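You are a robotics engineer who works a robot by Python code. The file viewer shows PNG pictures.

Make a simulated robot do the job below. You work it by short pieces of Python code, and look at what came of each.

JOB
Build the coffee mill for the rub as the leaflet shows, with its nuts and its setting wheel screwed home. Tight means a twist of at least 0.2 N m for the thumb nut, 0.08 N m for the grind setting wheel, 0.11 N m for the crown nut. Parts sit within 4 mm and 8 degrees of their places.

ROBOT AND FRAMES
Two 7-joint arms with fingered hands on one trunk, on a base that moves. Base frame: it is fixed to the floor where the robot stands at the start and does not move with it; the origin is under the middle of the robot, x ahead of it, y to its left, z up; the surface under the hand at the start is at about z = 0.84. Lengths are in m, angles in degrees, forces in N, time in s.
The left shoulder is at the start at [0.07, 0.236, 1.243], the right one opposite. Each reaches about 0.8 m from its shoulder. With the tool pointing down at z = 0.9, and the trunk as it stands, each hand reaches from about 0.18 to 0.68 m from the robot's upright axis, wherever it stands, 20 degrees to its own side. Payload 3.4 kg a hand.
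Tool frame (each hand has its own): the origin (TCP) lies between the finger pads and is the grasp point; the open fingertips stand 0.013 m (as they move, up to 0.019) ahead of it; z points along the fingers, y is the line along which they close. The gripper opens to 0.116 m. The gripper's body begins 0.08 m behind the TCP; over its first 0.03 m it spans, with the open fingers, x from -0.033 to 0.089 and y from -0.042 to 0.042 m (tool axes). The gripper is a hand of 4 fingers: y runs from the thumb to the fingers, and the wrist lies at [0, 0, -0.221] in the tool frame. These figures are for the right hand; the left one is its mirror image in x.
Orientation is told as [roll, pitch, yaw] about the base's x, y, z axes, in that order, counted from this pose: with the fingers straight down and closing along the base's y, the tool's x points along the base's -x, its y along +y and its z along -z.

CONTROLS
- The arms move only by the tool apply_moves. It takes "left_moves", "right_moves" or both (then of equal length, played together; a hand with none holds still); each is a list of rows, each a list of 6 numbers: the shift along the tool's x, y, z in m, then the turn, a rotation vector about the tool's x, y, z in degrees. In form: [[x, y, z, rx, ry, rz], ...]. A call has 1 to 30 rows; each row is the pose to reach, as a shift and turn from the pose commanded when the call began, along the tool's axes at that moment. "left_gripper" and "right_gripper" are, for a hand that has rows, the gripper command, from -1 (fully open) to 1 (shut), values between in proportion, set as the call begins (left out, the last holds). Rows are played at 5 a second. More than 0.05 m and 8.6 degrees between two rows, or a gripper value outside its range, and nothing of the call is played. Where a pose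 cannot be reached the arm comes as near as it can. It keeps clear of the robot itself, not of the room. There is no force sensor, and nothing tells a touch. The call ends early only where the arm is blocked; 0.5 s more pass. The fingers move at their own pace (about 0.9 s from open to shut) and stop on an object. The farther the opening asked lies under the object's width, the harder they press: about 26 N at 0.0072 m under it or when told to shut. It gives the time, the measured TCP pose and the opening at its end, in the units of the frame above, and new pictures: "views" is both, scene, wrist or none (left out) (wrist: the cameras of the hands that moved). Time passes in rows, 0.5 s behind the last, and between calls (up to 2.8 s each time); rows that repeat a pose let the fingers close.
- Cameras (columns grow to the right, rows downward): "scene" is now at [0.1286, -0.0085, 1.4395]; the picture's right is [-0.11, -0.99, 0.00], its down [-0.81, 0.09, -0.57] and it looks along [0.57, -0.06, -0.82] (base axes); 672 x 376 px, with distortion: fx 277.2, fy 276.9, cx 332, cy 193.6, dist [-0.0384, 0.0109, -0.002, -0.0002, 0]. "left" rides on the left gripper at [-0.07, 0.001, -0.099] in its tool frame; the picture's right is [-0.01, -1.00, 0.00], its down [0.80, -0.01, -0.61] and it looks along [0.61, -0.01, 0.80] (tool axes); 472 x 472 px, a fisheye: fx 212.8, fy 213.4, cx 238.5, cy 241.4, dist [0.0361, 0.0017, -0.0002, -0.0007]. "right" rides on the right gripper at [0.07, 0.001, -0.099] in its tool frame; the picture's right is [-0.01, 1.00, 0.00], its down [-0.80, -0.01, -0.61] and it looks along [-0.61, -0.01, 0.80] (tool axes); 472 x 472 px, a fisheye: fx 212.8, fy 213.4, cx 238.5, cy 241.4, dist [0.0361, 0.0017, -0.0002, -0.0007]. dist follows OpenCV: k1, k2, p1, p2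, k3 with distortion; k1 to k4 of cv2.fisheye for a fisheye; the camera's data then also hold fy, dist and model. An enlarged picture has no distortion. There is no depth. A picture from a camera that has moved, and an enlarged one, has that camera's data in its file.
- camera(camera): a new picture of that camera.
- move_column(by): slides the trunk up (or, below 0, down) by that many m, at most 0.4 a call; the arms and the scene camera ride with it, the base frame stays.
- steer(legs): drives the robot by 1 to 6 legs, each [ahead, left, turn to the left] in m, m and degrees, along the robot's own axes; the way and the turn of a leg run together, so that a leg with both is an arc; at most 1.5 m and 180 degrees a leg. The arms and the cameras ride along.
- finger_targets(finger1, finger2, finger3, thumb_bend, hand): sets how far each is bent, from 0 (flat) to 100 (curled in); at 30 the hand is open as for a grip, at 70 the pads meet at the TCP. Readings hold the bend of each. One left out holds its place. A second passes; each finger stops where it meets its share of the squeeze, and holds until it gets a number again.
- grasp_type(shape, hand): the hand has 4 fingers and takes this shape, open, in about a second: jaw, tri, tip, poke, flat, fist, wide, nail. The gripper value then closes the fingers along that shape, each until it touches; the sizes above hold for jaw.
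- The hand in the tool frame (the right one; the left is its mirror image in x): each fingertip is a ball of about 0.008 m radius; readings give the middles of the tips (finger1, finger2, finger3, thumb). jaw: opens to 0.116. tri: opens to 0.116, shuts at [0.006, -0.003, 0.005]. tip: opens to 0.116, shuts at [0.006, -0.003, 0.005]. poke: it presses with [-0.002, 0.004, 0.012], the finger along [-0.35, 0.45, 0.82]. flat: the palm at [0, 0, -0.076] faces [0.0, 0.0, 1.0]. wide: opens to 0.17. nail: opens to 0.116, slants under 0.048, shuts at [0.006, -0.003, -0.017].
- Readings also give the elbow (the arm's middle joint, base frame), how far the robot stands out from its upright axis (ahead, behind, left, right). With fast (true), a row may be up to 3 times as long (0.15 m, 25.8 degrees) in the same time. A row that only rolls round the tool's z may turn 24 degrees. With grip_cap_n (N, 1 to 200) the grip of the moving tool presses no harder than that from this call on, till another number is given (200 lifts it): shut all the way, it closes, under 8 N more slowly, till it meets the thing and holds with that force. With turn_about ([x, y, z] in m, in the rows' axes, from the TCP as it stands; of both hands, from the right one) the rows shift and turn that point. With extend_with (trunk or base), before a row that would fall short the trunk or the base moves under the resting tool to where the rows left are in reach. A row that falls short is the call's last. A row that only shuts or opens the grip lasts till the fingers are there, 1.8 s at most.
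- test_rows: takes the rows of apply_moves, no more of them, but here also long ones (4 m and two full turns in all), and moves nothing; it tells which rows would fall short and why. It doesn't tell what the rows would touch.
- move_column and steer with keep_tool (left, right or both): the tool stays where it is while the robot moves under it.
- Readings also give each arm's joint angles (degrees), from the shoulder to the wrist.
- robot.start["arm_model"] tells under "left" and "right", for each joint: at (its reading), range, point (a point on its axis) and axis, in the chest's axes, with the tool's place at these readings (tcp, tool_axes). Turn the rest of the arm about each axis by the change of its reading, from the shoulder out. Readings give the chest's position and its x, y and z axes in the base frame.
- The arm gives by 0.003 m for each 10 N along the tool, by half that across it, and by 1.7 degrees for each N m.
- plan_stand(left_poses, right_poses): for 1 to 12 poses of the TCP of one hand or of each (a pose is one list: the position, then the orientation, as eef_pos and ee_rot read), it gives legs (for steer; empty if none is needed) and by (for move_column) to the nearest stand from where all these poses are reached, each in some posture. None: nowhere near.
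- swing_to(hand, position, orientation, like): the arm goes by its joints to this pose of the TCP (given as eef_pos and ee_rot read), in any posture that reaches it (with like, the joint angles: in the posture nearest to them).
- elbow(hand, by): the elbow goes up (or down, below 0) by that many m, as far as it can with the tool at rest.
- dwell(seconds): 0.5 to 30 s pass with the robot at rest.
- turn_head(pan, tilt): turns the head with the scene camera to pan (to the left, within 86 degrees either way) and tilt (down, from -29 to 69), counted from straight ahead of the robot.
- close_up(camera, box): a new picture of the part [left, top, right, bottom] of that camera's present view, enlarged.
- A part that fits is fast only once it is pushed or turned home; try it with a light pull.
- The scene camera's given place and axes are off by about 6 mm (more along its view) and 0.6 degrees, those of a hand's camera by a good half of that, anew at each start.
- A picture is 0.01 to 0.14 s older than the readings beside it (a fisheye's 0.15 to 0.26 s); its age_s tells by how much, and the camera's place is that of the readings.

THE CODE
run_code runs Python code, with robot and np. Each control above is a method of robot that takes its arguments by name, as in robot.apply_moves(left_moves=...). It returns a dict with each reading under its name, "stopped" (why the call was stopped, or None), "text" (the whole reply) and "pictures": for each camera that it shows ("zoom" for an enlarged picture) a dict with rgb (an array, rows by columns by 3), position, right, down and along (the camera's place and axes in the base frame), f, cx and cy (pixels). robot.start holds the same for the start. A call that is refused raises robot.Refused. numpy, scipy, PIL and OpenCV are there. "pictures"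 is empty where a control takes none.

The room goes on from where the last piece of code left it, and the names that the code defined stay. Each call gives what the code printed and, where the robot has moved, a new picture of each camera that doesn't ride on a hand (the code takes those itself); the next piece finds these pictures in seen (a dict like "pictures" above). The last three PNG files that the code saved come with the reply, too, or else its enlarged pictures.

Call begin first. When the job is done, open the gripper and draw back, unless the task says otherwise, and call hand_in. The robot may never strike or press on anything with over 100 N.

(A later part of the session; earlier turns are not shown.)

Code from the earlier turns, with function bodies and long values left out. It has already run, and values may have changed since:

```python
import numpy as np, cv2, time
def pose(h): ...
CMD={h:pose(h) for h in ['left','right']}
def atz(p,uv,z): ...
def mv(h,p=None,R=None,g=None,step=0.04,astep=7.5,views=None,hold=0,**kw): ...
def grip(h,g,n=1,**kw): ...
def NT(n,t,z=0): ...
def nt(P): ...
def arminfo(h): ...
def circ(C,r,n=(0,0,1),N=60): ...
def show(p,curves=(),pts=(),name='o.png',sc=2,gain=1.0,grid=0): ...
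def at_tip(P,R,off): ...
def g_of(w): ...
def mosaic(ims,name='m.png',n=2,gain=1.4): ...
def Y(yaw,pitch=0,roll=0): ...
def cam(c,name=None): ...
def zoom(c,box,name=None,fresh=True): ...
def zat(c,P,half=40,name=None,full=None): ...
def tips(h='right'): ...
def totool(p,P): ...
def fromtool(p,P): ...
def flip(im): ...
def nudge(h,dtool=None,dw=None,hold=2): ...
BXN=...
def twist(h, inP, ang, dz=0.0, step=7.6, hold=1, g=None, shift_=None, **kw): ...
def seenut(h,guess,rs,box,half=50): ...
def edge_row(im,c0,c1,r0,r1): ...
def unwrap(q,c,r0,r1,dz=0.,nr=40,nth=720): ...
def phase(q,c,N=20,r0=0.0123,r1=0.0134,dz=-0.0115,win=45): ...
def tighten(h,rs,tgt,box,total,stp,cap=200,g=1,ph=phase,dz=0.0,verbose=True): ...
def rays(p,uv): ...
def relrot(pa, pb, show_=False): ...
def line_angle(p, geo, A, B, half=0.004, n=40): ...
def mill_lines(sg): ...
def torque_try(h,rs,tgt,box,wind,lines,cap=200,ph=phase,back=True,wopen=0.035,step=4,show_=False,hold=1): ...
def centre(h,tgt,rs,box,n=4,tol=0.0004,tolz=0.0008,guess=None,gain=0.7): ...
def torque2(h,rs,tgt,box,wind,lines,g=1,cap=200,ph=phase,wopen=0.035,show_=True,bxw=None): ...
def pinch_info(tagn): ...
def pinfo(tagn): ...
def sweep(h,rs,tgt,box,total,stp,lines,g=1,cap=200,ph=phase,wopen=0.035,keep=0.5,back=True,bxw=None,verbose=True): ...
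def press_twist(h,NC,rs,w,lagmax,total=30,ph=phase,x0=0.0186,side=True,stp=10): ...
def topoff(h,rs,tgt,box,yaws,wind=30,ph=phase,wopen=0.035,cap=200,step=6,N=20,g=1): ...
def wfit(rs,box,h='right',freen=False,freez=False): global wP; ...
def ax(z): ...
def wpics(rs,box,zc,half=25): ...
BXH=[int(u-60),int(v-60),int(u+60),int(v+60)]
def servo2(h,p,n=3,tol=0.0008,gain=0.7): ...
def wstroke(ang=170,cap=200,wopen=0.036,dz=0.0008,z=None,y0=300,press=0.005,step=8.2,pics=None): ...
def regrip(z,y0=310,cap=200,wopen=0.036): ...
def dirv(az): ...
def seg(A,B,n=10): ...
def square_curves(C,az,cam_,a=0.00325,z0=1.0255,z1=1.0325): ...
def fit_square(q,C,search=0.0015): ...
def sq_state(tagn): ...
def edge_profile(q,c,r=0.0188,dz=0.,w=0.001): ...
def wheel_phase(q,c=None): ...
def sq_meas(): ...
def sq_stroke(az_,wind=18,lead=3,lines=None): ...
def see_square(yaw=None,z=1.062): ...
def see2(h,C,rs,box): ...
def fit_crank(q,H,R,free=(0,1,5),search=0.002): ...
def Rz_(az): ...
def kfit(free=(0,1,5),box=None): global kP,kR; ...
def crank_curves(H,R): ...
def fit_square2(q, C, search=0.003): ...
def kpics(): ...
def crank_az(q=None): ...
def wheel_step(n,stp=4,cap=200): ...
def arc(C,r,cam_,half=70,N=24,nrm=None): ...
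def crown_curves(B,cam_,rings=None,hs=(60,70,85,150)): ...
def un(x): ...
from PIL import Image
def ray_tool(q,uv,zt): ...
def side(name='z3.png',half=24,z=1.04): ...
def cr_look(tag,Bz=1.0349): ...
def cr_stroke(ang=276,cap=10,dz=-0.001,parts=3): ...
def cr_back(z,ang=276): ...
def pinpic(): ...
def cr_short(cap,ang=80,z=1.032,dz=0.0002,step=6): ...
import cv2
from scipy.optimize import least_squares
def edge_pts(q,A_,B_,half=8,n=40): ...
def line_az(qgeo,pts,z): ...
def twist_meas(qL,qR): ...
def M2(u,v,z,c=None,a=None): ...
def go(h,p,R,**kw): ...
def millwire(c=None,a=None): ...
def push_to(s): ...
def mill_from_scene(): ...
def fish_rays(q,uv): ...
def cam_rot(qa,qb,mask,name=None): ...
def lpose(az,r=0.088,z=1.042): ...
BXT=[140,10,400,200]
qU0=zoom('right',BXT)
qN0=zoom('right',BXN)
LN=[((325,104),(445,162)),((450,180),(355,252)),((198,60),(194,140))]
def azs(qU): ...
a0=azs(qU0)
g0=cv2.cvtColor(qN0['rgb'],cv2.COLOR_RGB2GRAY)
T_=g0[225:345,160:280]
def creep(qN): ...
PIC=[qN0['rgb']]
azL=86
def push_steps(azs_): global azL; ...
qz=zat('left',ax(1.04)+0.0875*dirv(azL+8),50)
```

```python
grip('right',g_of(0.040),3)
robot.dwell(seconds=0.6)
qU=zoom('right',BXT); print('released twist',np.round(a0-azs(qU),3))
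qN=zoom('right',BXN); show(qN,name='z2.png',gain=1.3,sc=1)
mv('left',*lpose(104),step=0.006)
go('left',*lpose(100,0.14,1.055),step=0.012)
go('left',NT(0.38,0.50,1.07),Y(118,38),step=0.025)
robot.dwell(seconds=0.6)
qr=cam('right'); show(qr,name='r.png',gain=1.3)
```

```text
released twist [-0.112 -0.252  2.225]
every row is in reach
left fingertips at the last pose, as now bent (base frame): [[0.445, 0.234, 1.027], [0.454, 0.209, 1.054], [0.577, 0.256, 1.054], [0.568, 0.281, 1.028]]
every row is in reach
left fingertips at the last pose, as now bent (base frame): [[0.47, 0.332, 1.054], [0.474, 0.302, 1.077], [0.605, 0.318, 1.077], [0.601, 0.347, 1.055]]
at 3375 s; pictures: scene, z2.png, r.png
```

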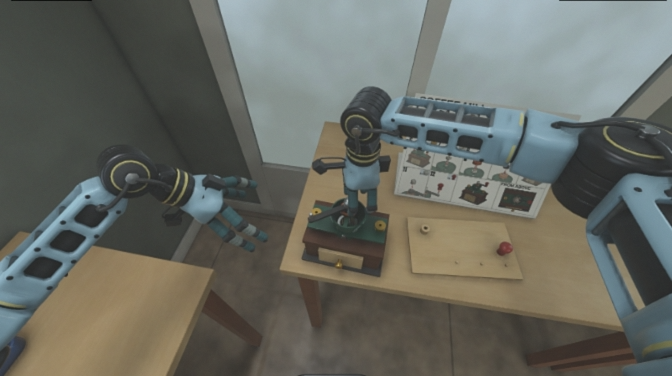

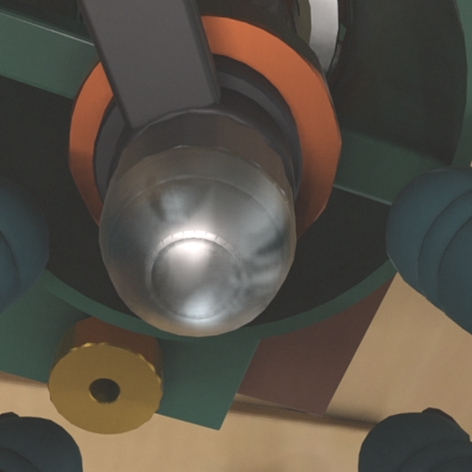

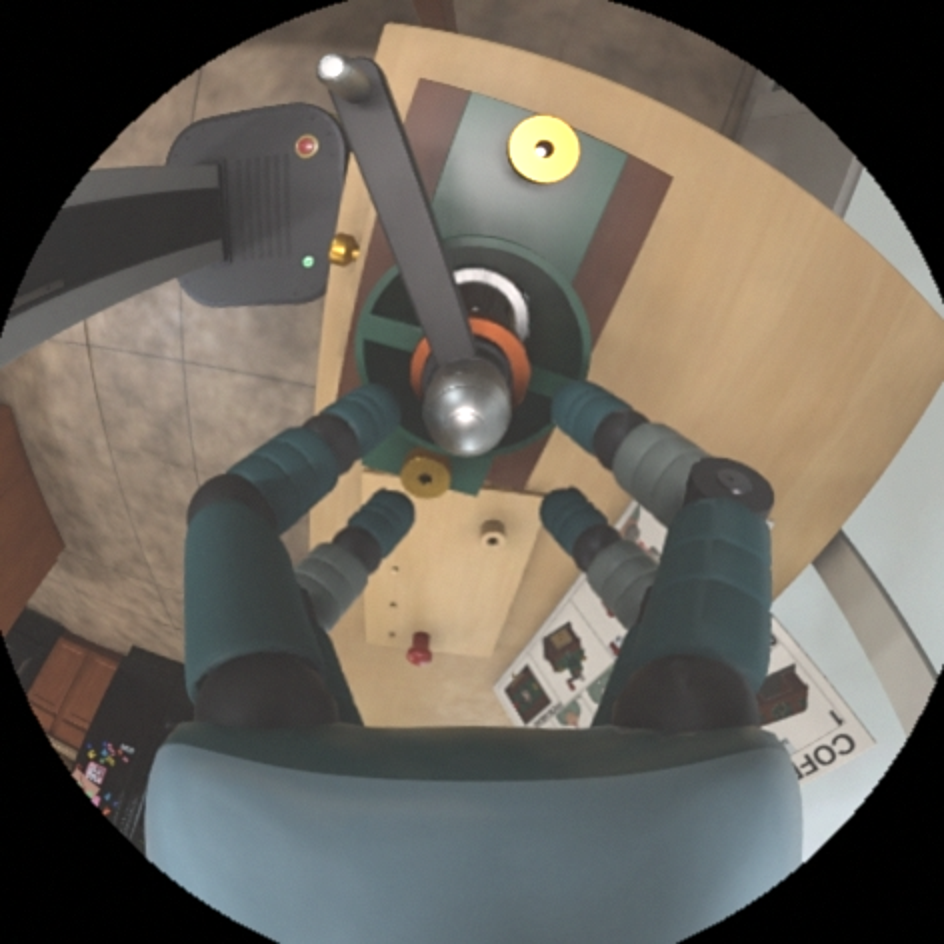

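```python
p,R=CMD['right']
mv('right',p+np.array([0,0,0.06]),R,step=0.015)
go('right',NT(0.48,0.08,1.08),Y(200),step=0.035,g=g_of(0.07))
K0=NT(0.513,-0.112,0.868)
Rk=Y(150,-30)
go('right',K0+np.array([0,0,0.06])-0.015*dirv(150),Rk,step=0.03)
arminfo('right')
robot.dwell(seconds=0.7)
qr=cam('right'); show(qr,name='r.png',gain=1.2)
qk1=zat('right',K0,55); show(qk1,name='z1.png',gain=1.3,grid=50)
qks=zat('scene',K0,18); show(qks,name='z2.png',gain=1.3,grid=50)
```

```text
every row is in reach
right fingertips at the last pose, as now bent (base frame): [[0.496, -0.125, 1.074], [0.458, -0.124, 1.074], [0.46, -0.068, 1.075], [0.496, -0.069, 1.074]]
right hand would fall short: row 7 (row 7: the arm is stretched; short by 0.033 m and 7.0 degrees; the last pose is in reach with the trunk moved by -0.15 m; with extend_with the robot looks for a place from which the rows are in reach)
right fingertips at the last pose, as now bent (base frame): [[0.424, -0.337, 0.913], [0.404, -0.311, 0.932], [0.47, -0.259, 0.933], [0.491, -0.283, 0.914]]
Traceback (most recent call last):
  File "code313", line 6, in <module>
    go('right',K0+np.array([0,0,0.06])-0.015*dirv(150),Rk,step=0.03)
    ~~^^^^^^^^^^^^^^^^^^^^^^^^^^^^^^^^^^^^^^^^^^^^^^^^^^^^^^^^^^^^^^
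  File "code296", line 4, in go
    if 'every row is in reach' not in r['text']: raise RuntimeError('no reach')
                                                 ^^^^^^^^^^^^^^^^^^^^^^^^^^^^^^
RuntimeError: no reach
at 3379 s; pictures: scene
```

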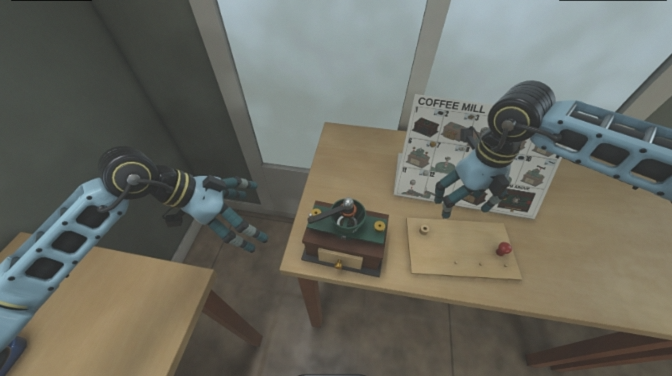

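```python
Rk=Y(275,-35)
go('right',K0+np.array([0,0,0.05])-0.03*dirv(275),Rk,step=0.03)
arminfo('right')
robot.dwell(seconds=0.7)
qr=cam('right'); show(qr,name='r.png',gain=1.2)
qk1=zat('right',K0,50); show(qk1,name='z1.png',gain=1.3,grid=50)
qks=zat('scene',K0,18); show(qks,name='z2.png',gain=1.3,grid=50)
```

```text
every row is in reach
right fingertips at the last pose, as now bent (base frame): [[0.493, -0.259, 0.902], [0.483, -0.288, 0.924], [0.403, -0.264, 0.925], [0.41, -0.236, 0.903]]
tcp [ 0.5115 -0.081   0.9172] wrist [0.4993 0.0471 1.1004] elbow [ 0.313  -0.1115  1.2822] clr 0.256 [78.8, 49.8, -117.4, 83.4, -119.6, 80.0, -127.4]
at 3383 s; pictures: scene, r.png, z1.png, z2.png
```

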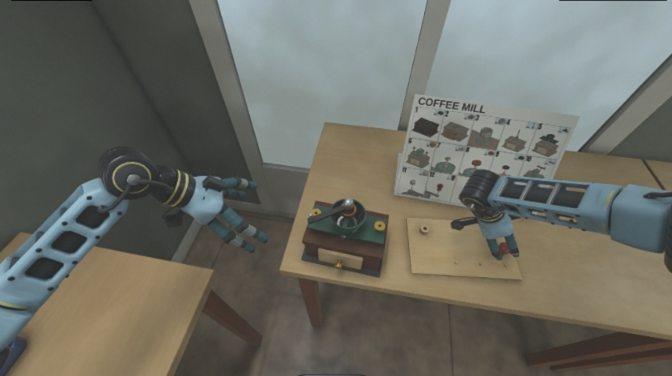

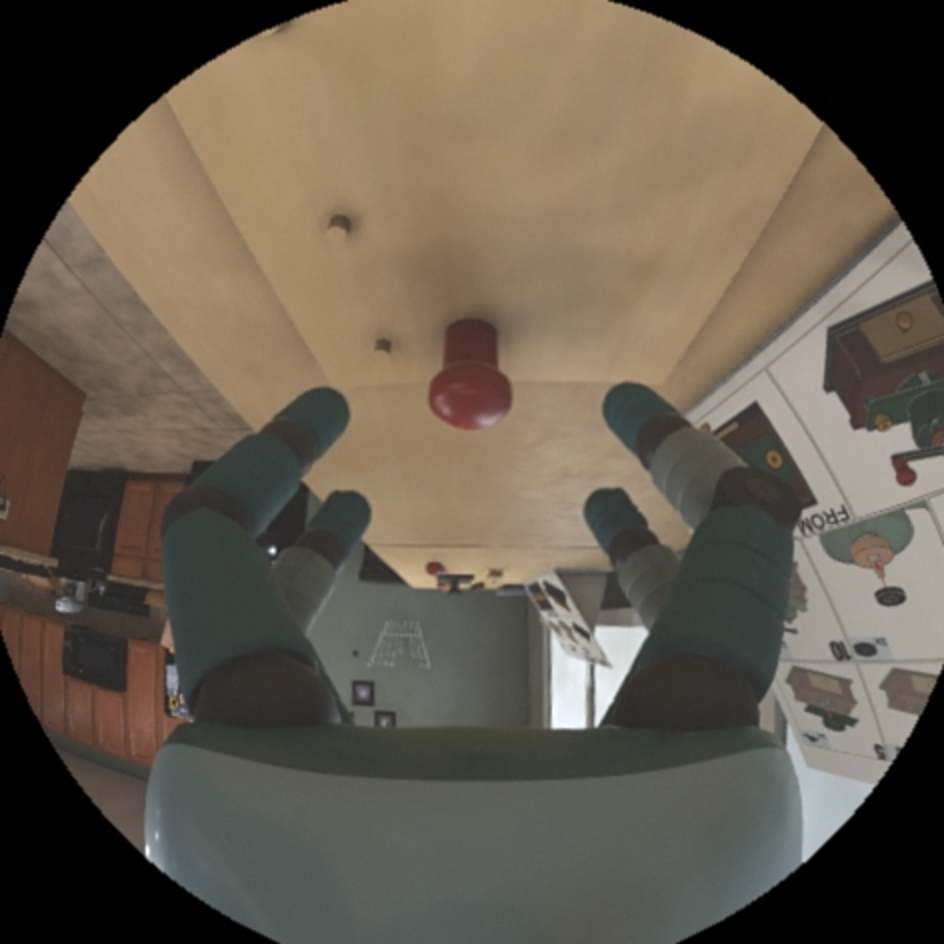

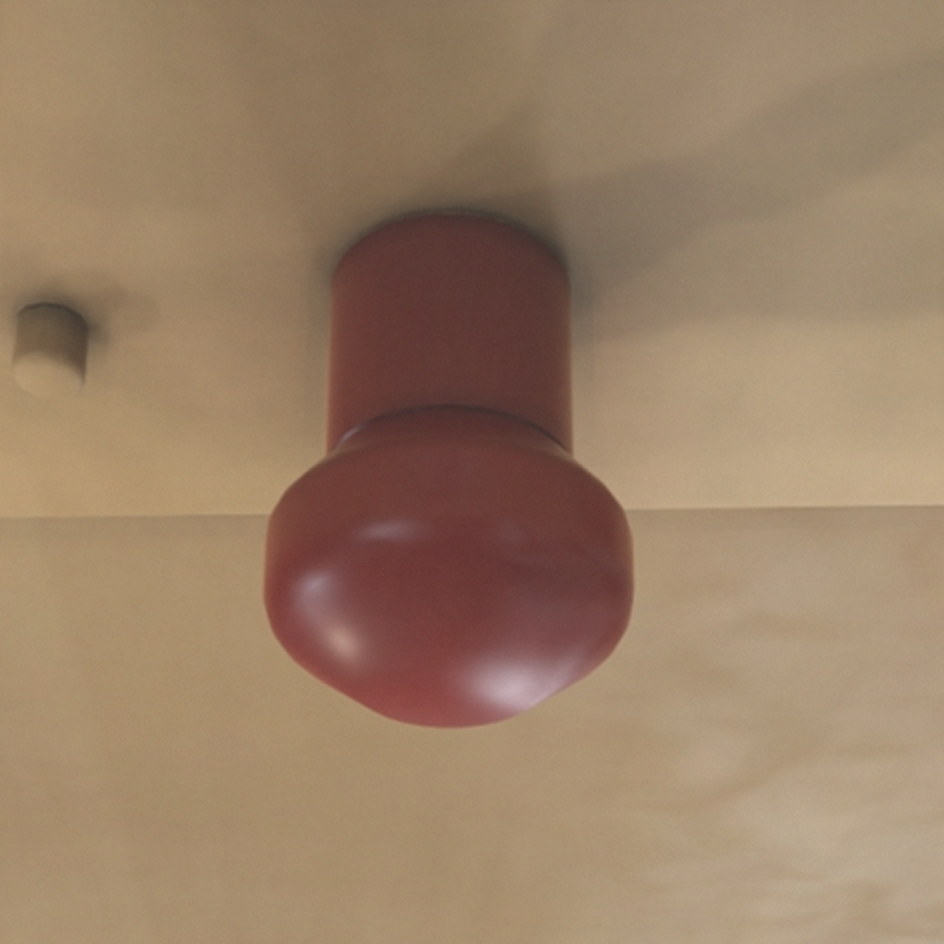

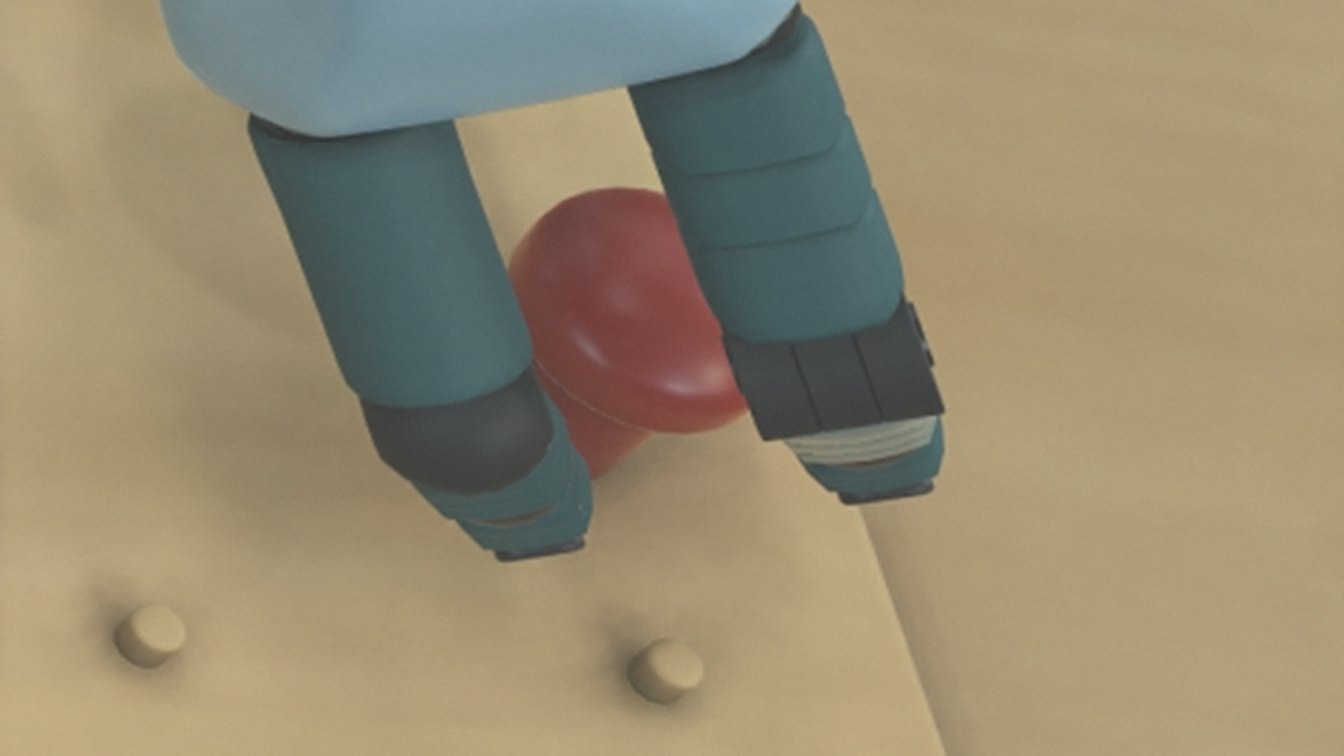

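```python
pts=[(450,210),(335,272),(568,270),(380,226),(522,226)]
W=np.array([nt(atz(qk1,(a/2,b/2),0.847))[:2] for a,b in pts])
r=least_squares(lambda c:np.linalg.norm(W-c[:2],axis=1)-c[2],[0.51,-0.11,0.011]); print(r.x,r.fun)
KB=NT(r.x[0],r.x[1],0.847)
def rz_of(q,uv,B):
    # ray's closest approach to the vertical axis through B
    a=q['position']; d=atz(q,uv,0.8)-a; d/=np.linalg.norm(d)
    s=-((a-B)[:2]@d[:2])/(d[:2]@d[:2]); P=a+s*d
    return np.linalg.norm((P-B)[:2]),P[2]-B[2]
for uv in [(331,300),(571,300),(328,440),(573,440),(270,515),(626,510),(264,570),(634,570),(266,610),(632,610),(285,655),(612,650)]:
    print(uv,np.round(rz_of(qk1,(uv[0]/2,uv[1]/2),KB),4))
KPROF=np.array([[0.0108,0],[0.0108,0.0225],[0.0152,0.028],[0.0152,0.035],[0.012,0.039],[0.006,0.0415]])
def knob_curves(B): return [circ(B+np.array([0,0,h]),r_k) for r_k,h in KPROF]
show(qk1,knob_curves(KB),name='z1.png',gain=1.3)
```

```text
[ 0.5107 -0.1102  0.011 ] [ 0.0001  0.      0.     -0.     -0.    ]
(331, 300) [0.0112 0.0016]
(571, 300) [0.011  0.0013]
(328, 440) [0.011  0.0164]
(573, 440) [0.0109 0.0161]
(270, 515) [0.0159 0.0246]
(626, 510) [0.0155 0.0237]
(264, 570) [0.0162 0.0301]
(634, 570) [0.016  0.0297]
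(266, 610) [0.0159 0.0339]
(632, 610) [0.0158 0.0336]
(285, 655) [0.0142 0.038 ]
(612, 650) [0.014  0.0372]
at 3383 s; pictures: z1.png
```

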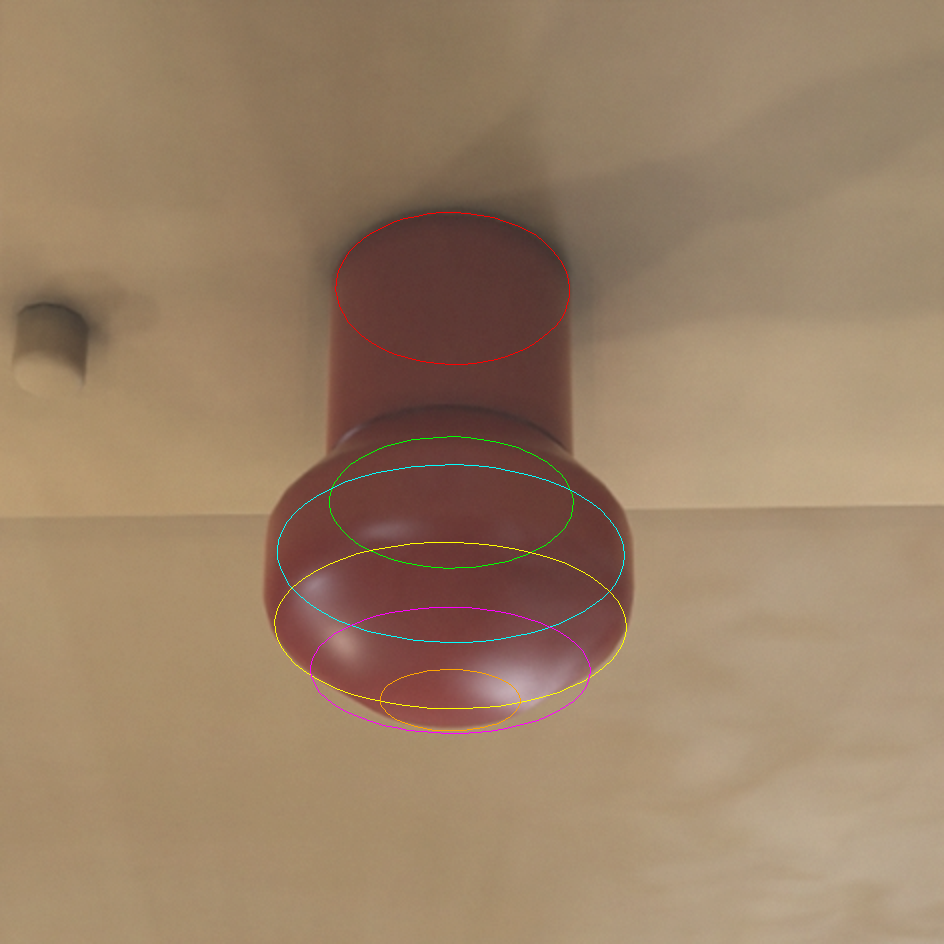

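```python
KPROF=np.array([[0.011,0],[0.016,0.025],[0.016,0.0325]])
Rk=Y(200,0)
Kin=np.array([0,0,0.0045+0.0285])   # knob base in tool frame
p,R=CMD['right']
go('right',KB+np.array([0,0,0.10]),Y(240,-10),step=0.03)
go('right',at_tip(KB+np.array([0,0,0.028]),Rk,Kin),Rk,step=0.02,g=g_of(0.05))
servo2('right',at_tip(KB+np.array([0,0,0.028]),Rk,Kin))
robot.dwell(seconds=0.7)
q=zoom('right',BXH); show(q,knob_curves(KB),name='z1.png',gain=1.3)
print(totool(q,KB)); arminfo('right')
```

```text
every row is in reach
right fingertips at the last pose, as now bent (base frame): [[0.479, -0.307, 0.938], [0.45, -0.331, 0.944], [0.396, -0.264, 0.945], [0.424, -0.241, 0.938]]
every row is in reach
right fingertips at the last pose, as now bent (base frame): [[0.456, -0.329, 0.902], [0.418, -0.328, 0.902], [0.42, -0.242, 0.903], [0.457, -0.243, 0.902]]
[-0.0009  0.0011  0.0612]
tcp [ 0.5108 -0.1095  0.9082] wrist [ 0.509  -0.11    1.1304] elbow [ 0.2564 -0.1741  1.2885] clr 0.262 [75.6, 67.5, -107.8, 77.2, -88.6, 58.5, -89.4]
at 3389 s; pictures: scene, z1.png
```

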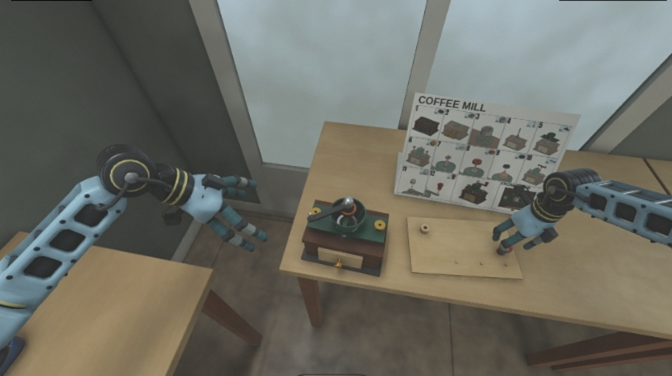

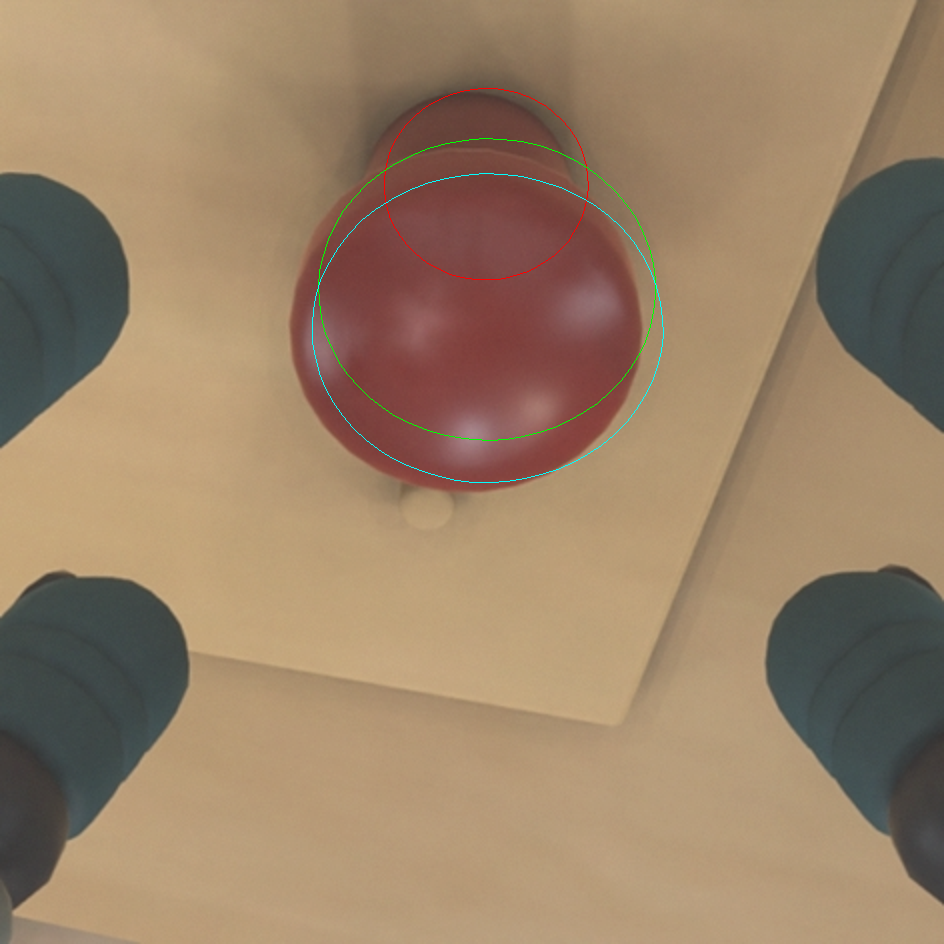

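```python
p,R=pose('right')
KB=KB-0.0019*R[:,1]-0.0009*R[:,0]; KB[2]=0.847
Kin=np.array([-0.0006,0.0002,0.033])
mv('right',at_tip(KB,Rk,Kin),Rk,step=0.008,g=g_of(0.036))
servo2('right',at_tip(KB,Rk,Kin))
robot.dwell(seconds=0.7)
q=zoom('right',BXH); show(q,knob_curves(KB)+[circ(fromtool(q,np.array([-0.0006,0.0002,0.0045])),0.016)],name='z1.png',gain=1.3)
print(totool(q,KB)); tips('right')
```

```text
[-0.      0.0005  0.0338]
right w 0.0356 [58.0, 58.0, 58.0, 58.0] [[0.0184, 0.0256, 0.0042], [-0.0192, 0.0262, 0.0047], [-0.0187, -0.0243, 0.0055], [0.018, -0.0255, 0.0045]]
at 3394 s; pictures: scene, z1.png
```

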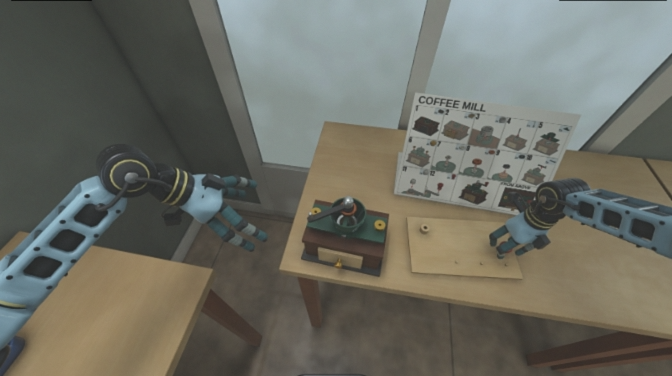

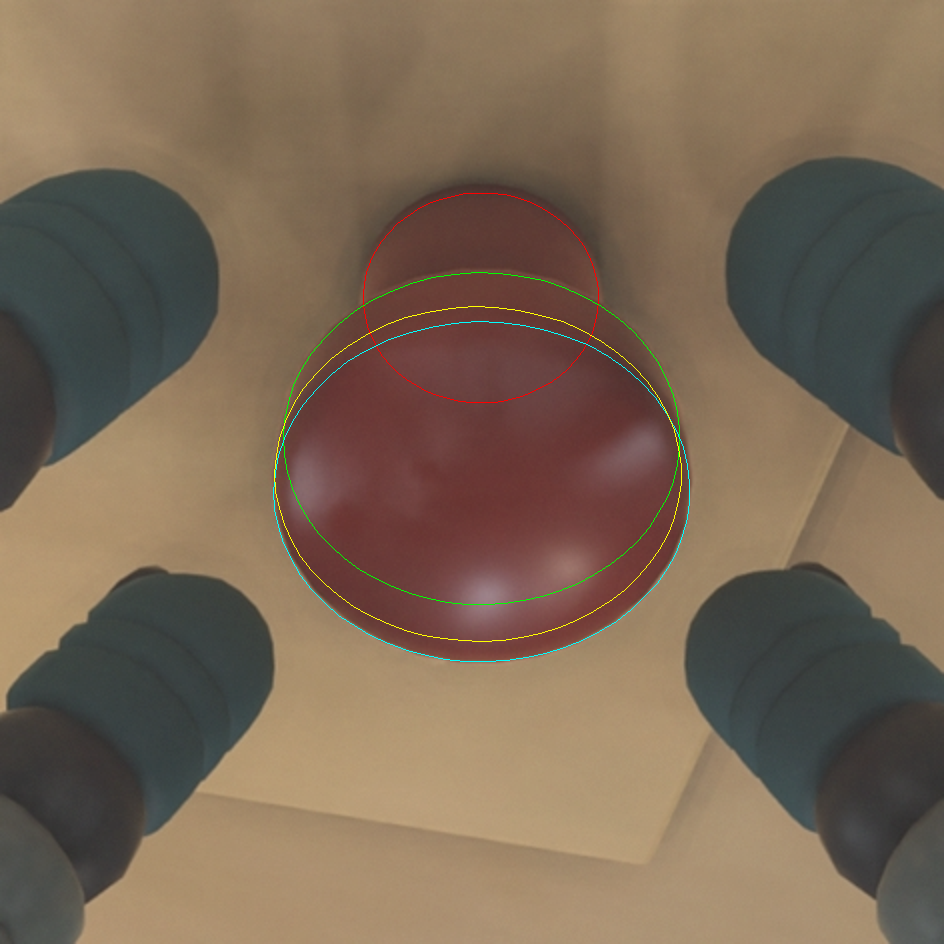

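```python
nudge('right',dw=np.array([0,0,-0.0012]))
grip('right',1,5,grip_cap_n=10)
robot.dwell(seconds=0.6)
qa=zoom('right',BXH); tips('right')
p,R=CMD['right']
mv('right',p+np.array([0,0,0.015]),R,step=0.005)
robot.dwell(seconds=0.7)
qb=zoom('right',BXH); tips('right')
Kin=np.array([-0.0002,0.0003,0.0326])
show(qa,knob_curves(fromtool(qa,Kin)),name='z1.png',gain=1.3)
show(qb,knob_curves(fromtool(qb,Kin)),name='z2.png',gain=1.3)
```

```text
right w 0.0056 [71.0, 71.0, 71.0, 69.0] [[0.0188, 0.0082, 0.0024], [-0.0193, 0.0071, 0.0034], [-0.0191, -0.0062, 0.0026], [0.0187, -0.0071, 0.0035]]
right w 0.0039 [71.0, 71.0, 71.0, 75.0] [[0.0187, 0.0075, 0.0033], [-0.0189, 0.0061, 0.0026], [-0.0191, -0.0062, 0.0026], [0.0192, -0.0054, 0.0022]]
at 3401 s; pictures: scene, z1.png, z2.png
```

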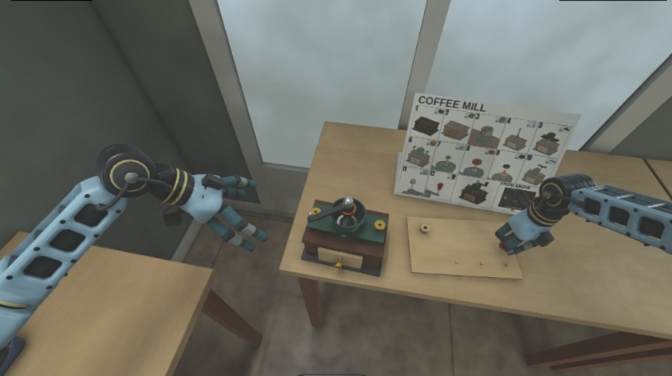

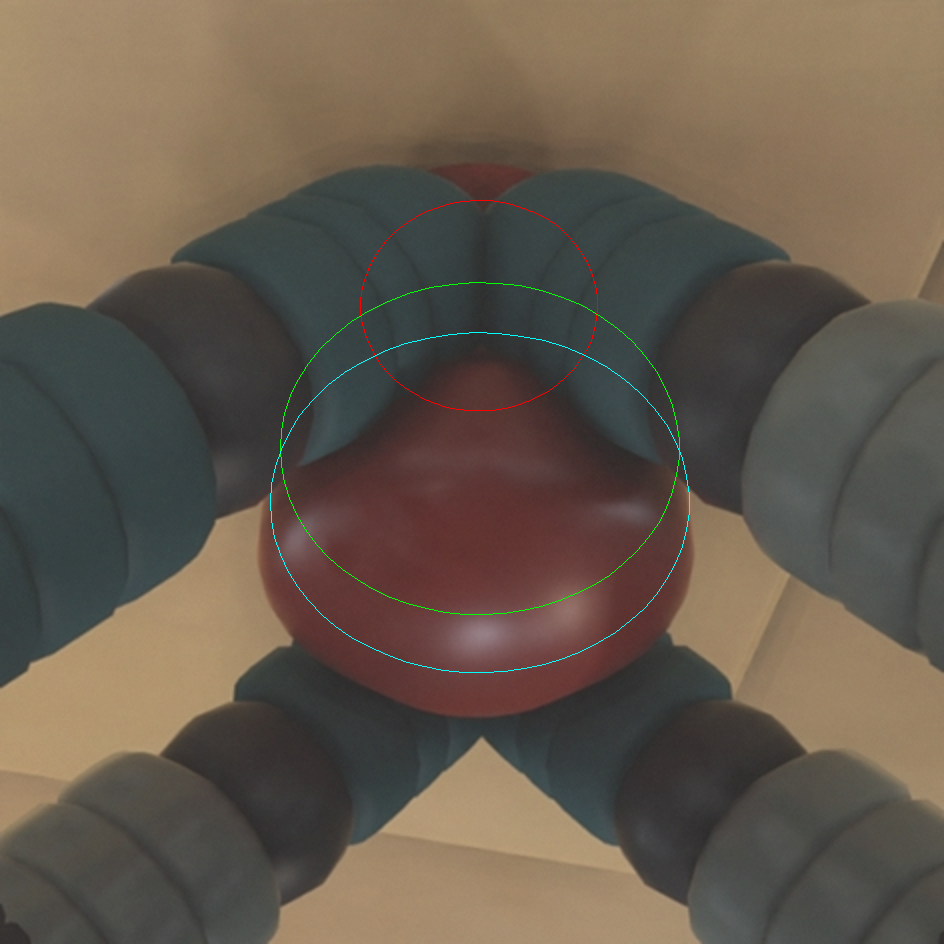

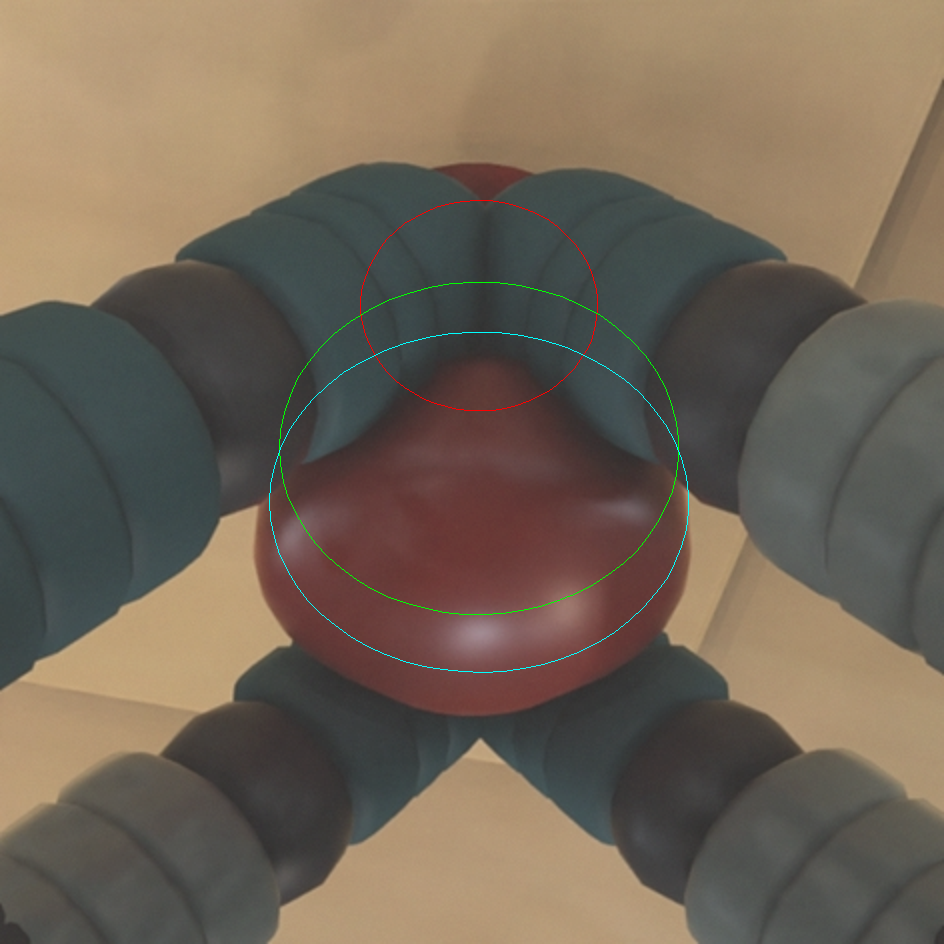

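```python
def knob_curves2(q,Bt,dt):
    B=fromtool(q,Bt); ax_=fromtool(q,Bt-dt)-B; ax_/=np.linalg.norm(ax_)
    e1=np.cross(ax_,[1,0,0]); e1/=np.linalg.norm(e1); e2=np.cross(ax_,e1); th=np.linspace(0,2*np.pi,60)
    return [B+h*ax_+r_k*(np.cos(th)[:,None]*e1+np.sin(th)[:,None]*e2) for r_k,h in KPROF]
Kt=np.array([0.0058,0.0003,0.0262]); dt=np.array([0.21,0,0.977])
show(qb,knob_curves2(qb,Kt,dt),name='z2.png',gain=1.3)
Rk2=Y(200,-12); print(Rk2@dt)
go('right',at_tip(KB+np.array([0,0,0.008]),Rk2,Kt),Rk2,step=0.004,astep=3)
robot.dwell(seconds=0.7)
qks=zat('scene',KB+np.array([0,0,0.02]),16); show(qks,knob_curves(KB+np.array([0,0,0.008])),name='z3.png',gain=1.3)
```

```text
[ 0.0023 -0.     -0.9993]
every row is in reach
right fingertips at the last pose, as now bent (base frame): [[0.455, -0.29, 0.874], [0.418, -0.289, 0.882], [0.418, -0.277, 0.882], [0.455, -0.277, 0.875]]
at 3403 s; pictures: scene, z2.png, z3.png
```

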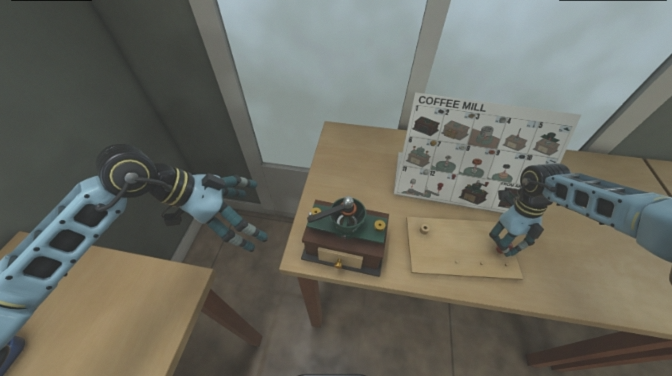

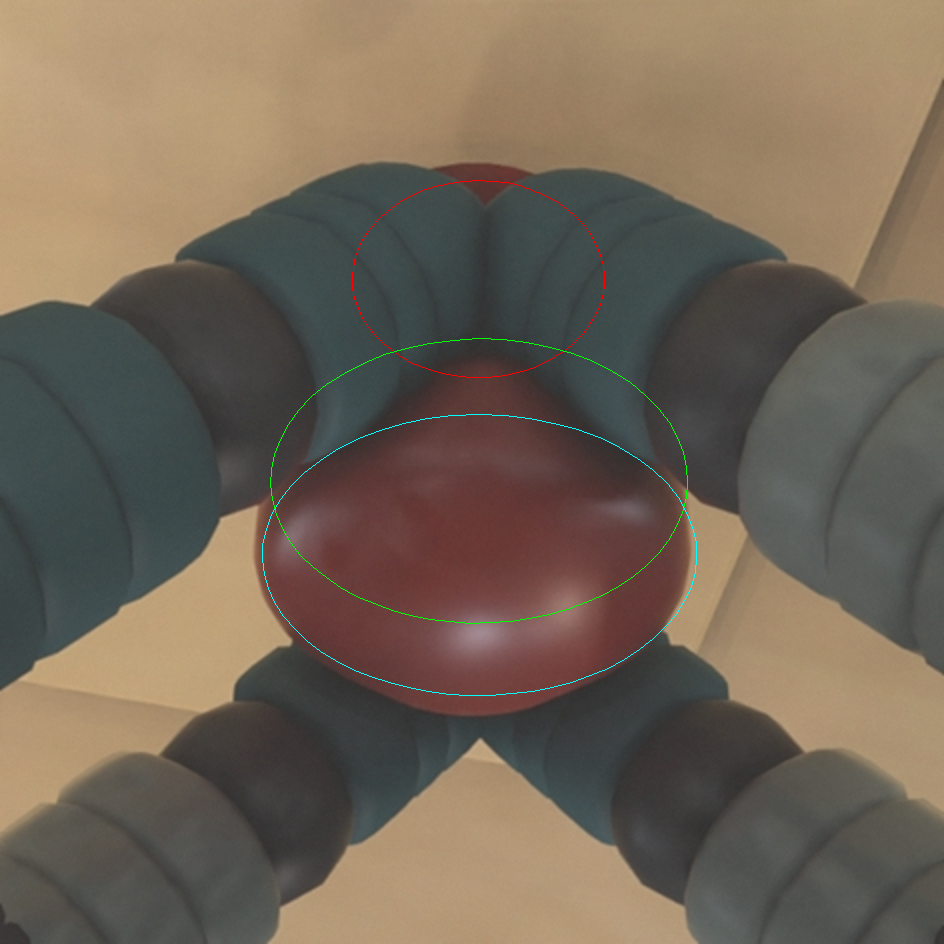

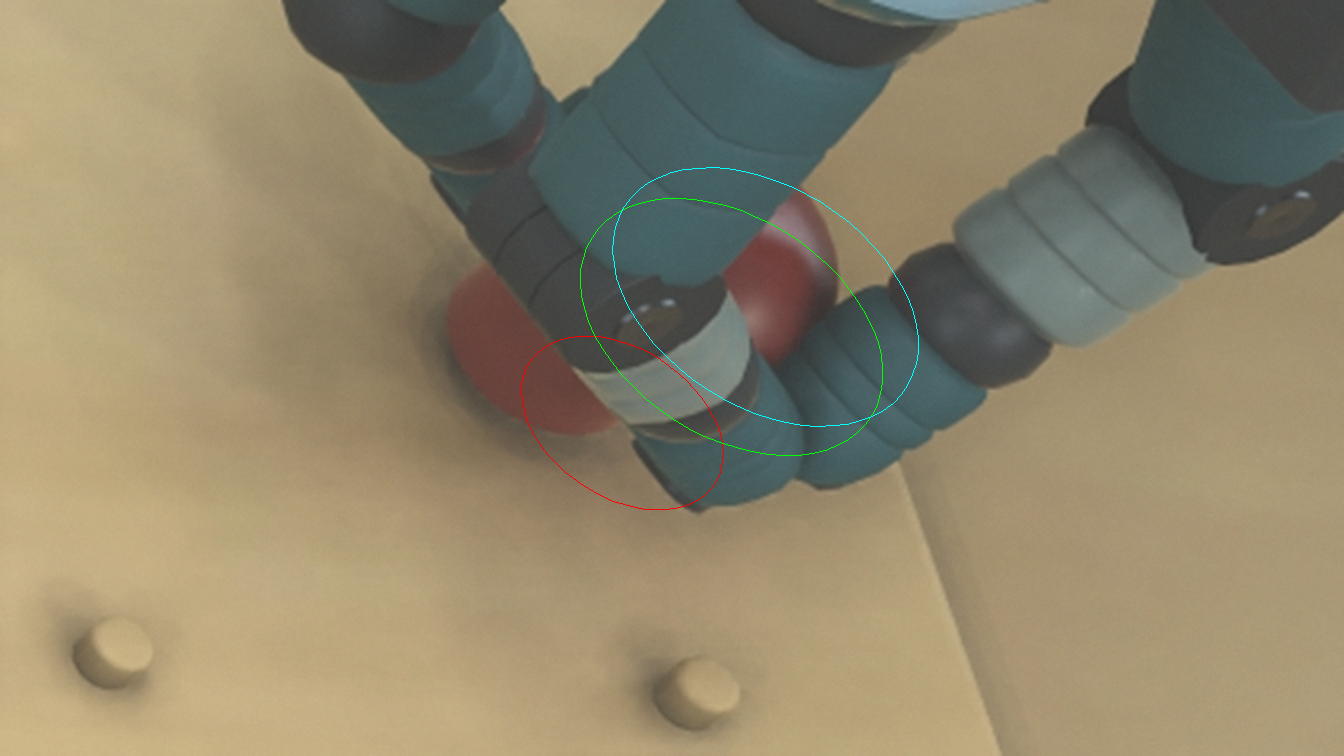

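```python
A=[zoom('right',BXH)['rgb']]
for k in range(3):
    nudge('right',dw=np.array([0,0,-0.003]))
    robot.dwell(seconds=0.6)
    A.append(zoom('right',BXH)['rgb']); print(np.round((pose('right')[0]-CMD['right'][0])*1e3,1))
mosaic(A,'m.png')
qks=zat('scene',KB+np.array([0,0,0.02]),16); show(qks,name='z3.png',gain=1.3)
```

```text
[ 1.8  0.7 -1. ]
[ 1.4  1.4 -0.9]
[ 1.5  1.5 -0.5]
at 3409 s; pictures: scene, m.png, z3.png
```

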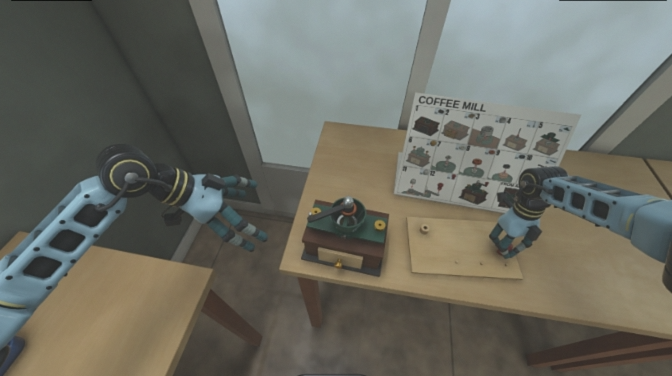

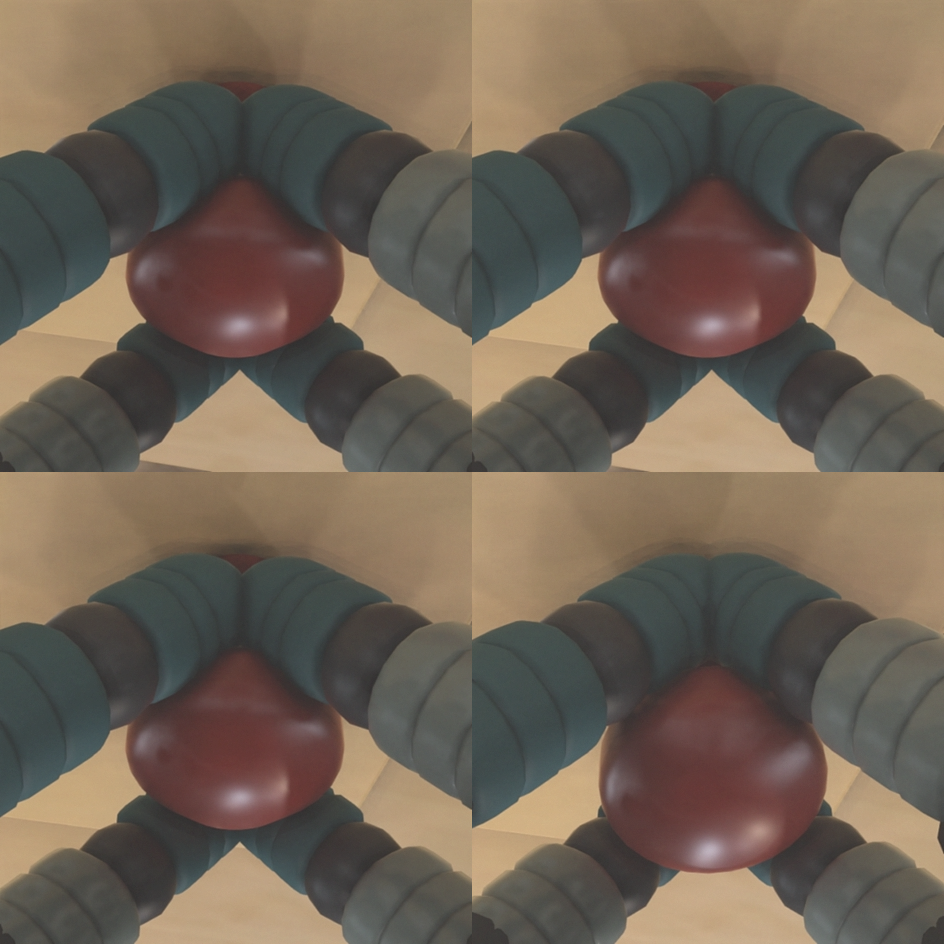

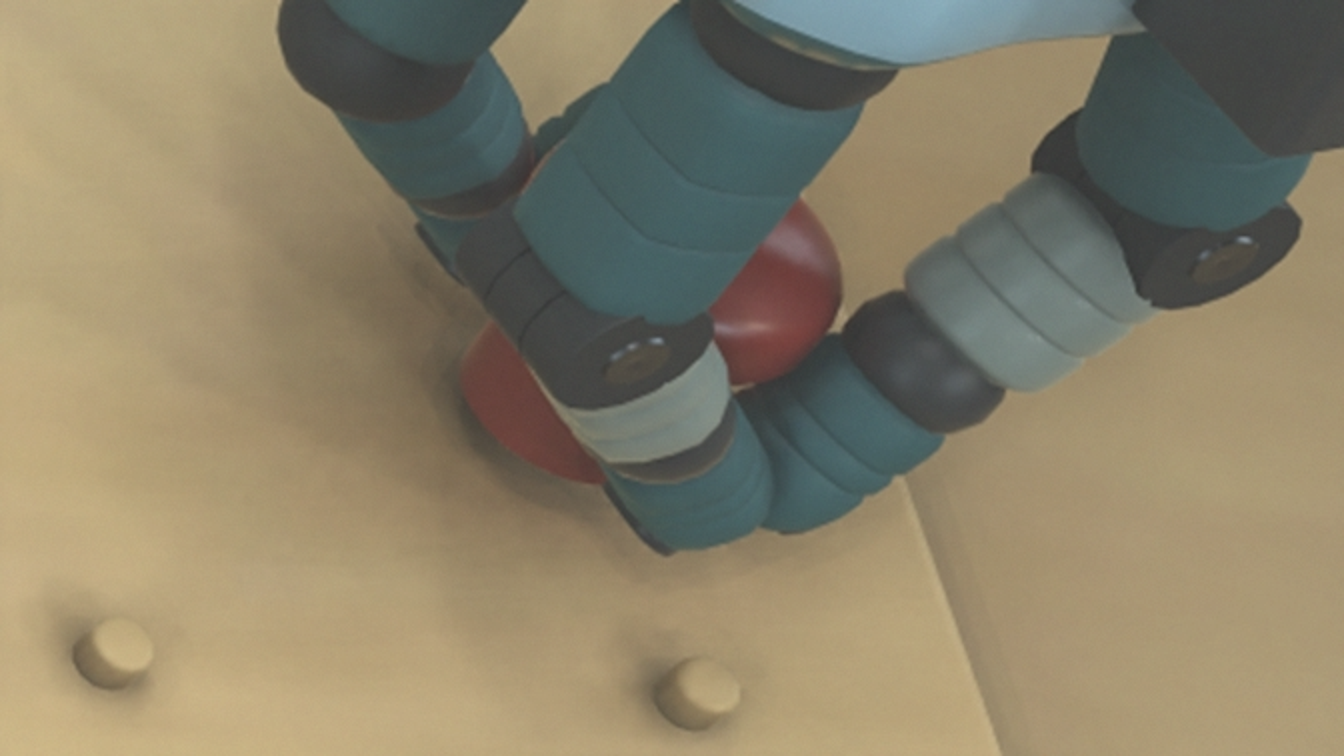

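```python
ql=zat('left',KB+np.array([0,0,0.02]),14)
vl=[np.array([KB+dirv(20)*s+np.array([0,0,h]) for h in (0,0.04)]) for s in (-0.011,0.011)]
show(ql,vl,name='z1.png',gain=1.5)
Image.fromarray(flip(np.array(Image.open('z1.png')))).save('z1.png')
q=zoom('right',BXH); show(q,knob_curves2(q,np.array([0,0.0003,0.021]),np.array([0,0,1.])),name='z2.png',gain=1.3)
print(nt(ql['position']), totool(q,KB)); tips('right')
```

```text
[0.3261 0.5987 1.1036] [0.0042 0.0017 0.0245]
right w 0.0 [72.0, 71.0, 71.0, 70.0] [[0.0192, 0.0038, 0.0039], [-0.0194, 0.0063, 0.0044], [-0.0184, -0.0046, 0.0051], [0.0185, -0.0043, 0.0041]]
at 3409 s; pictures: z1.png, z2.png
```

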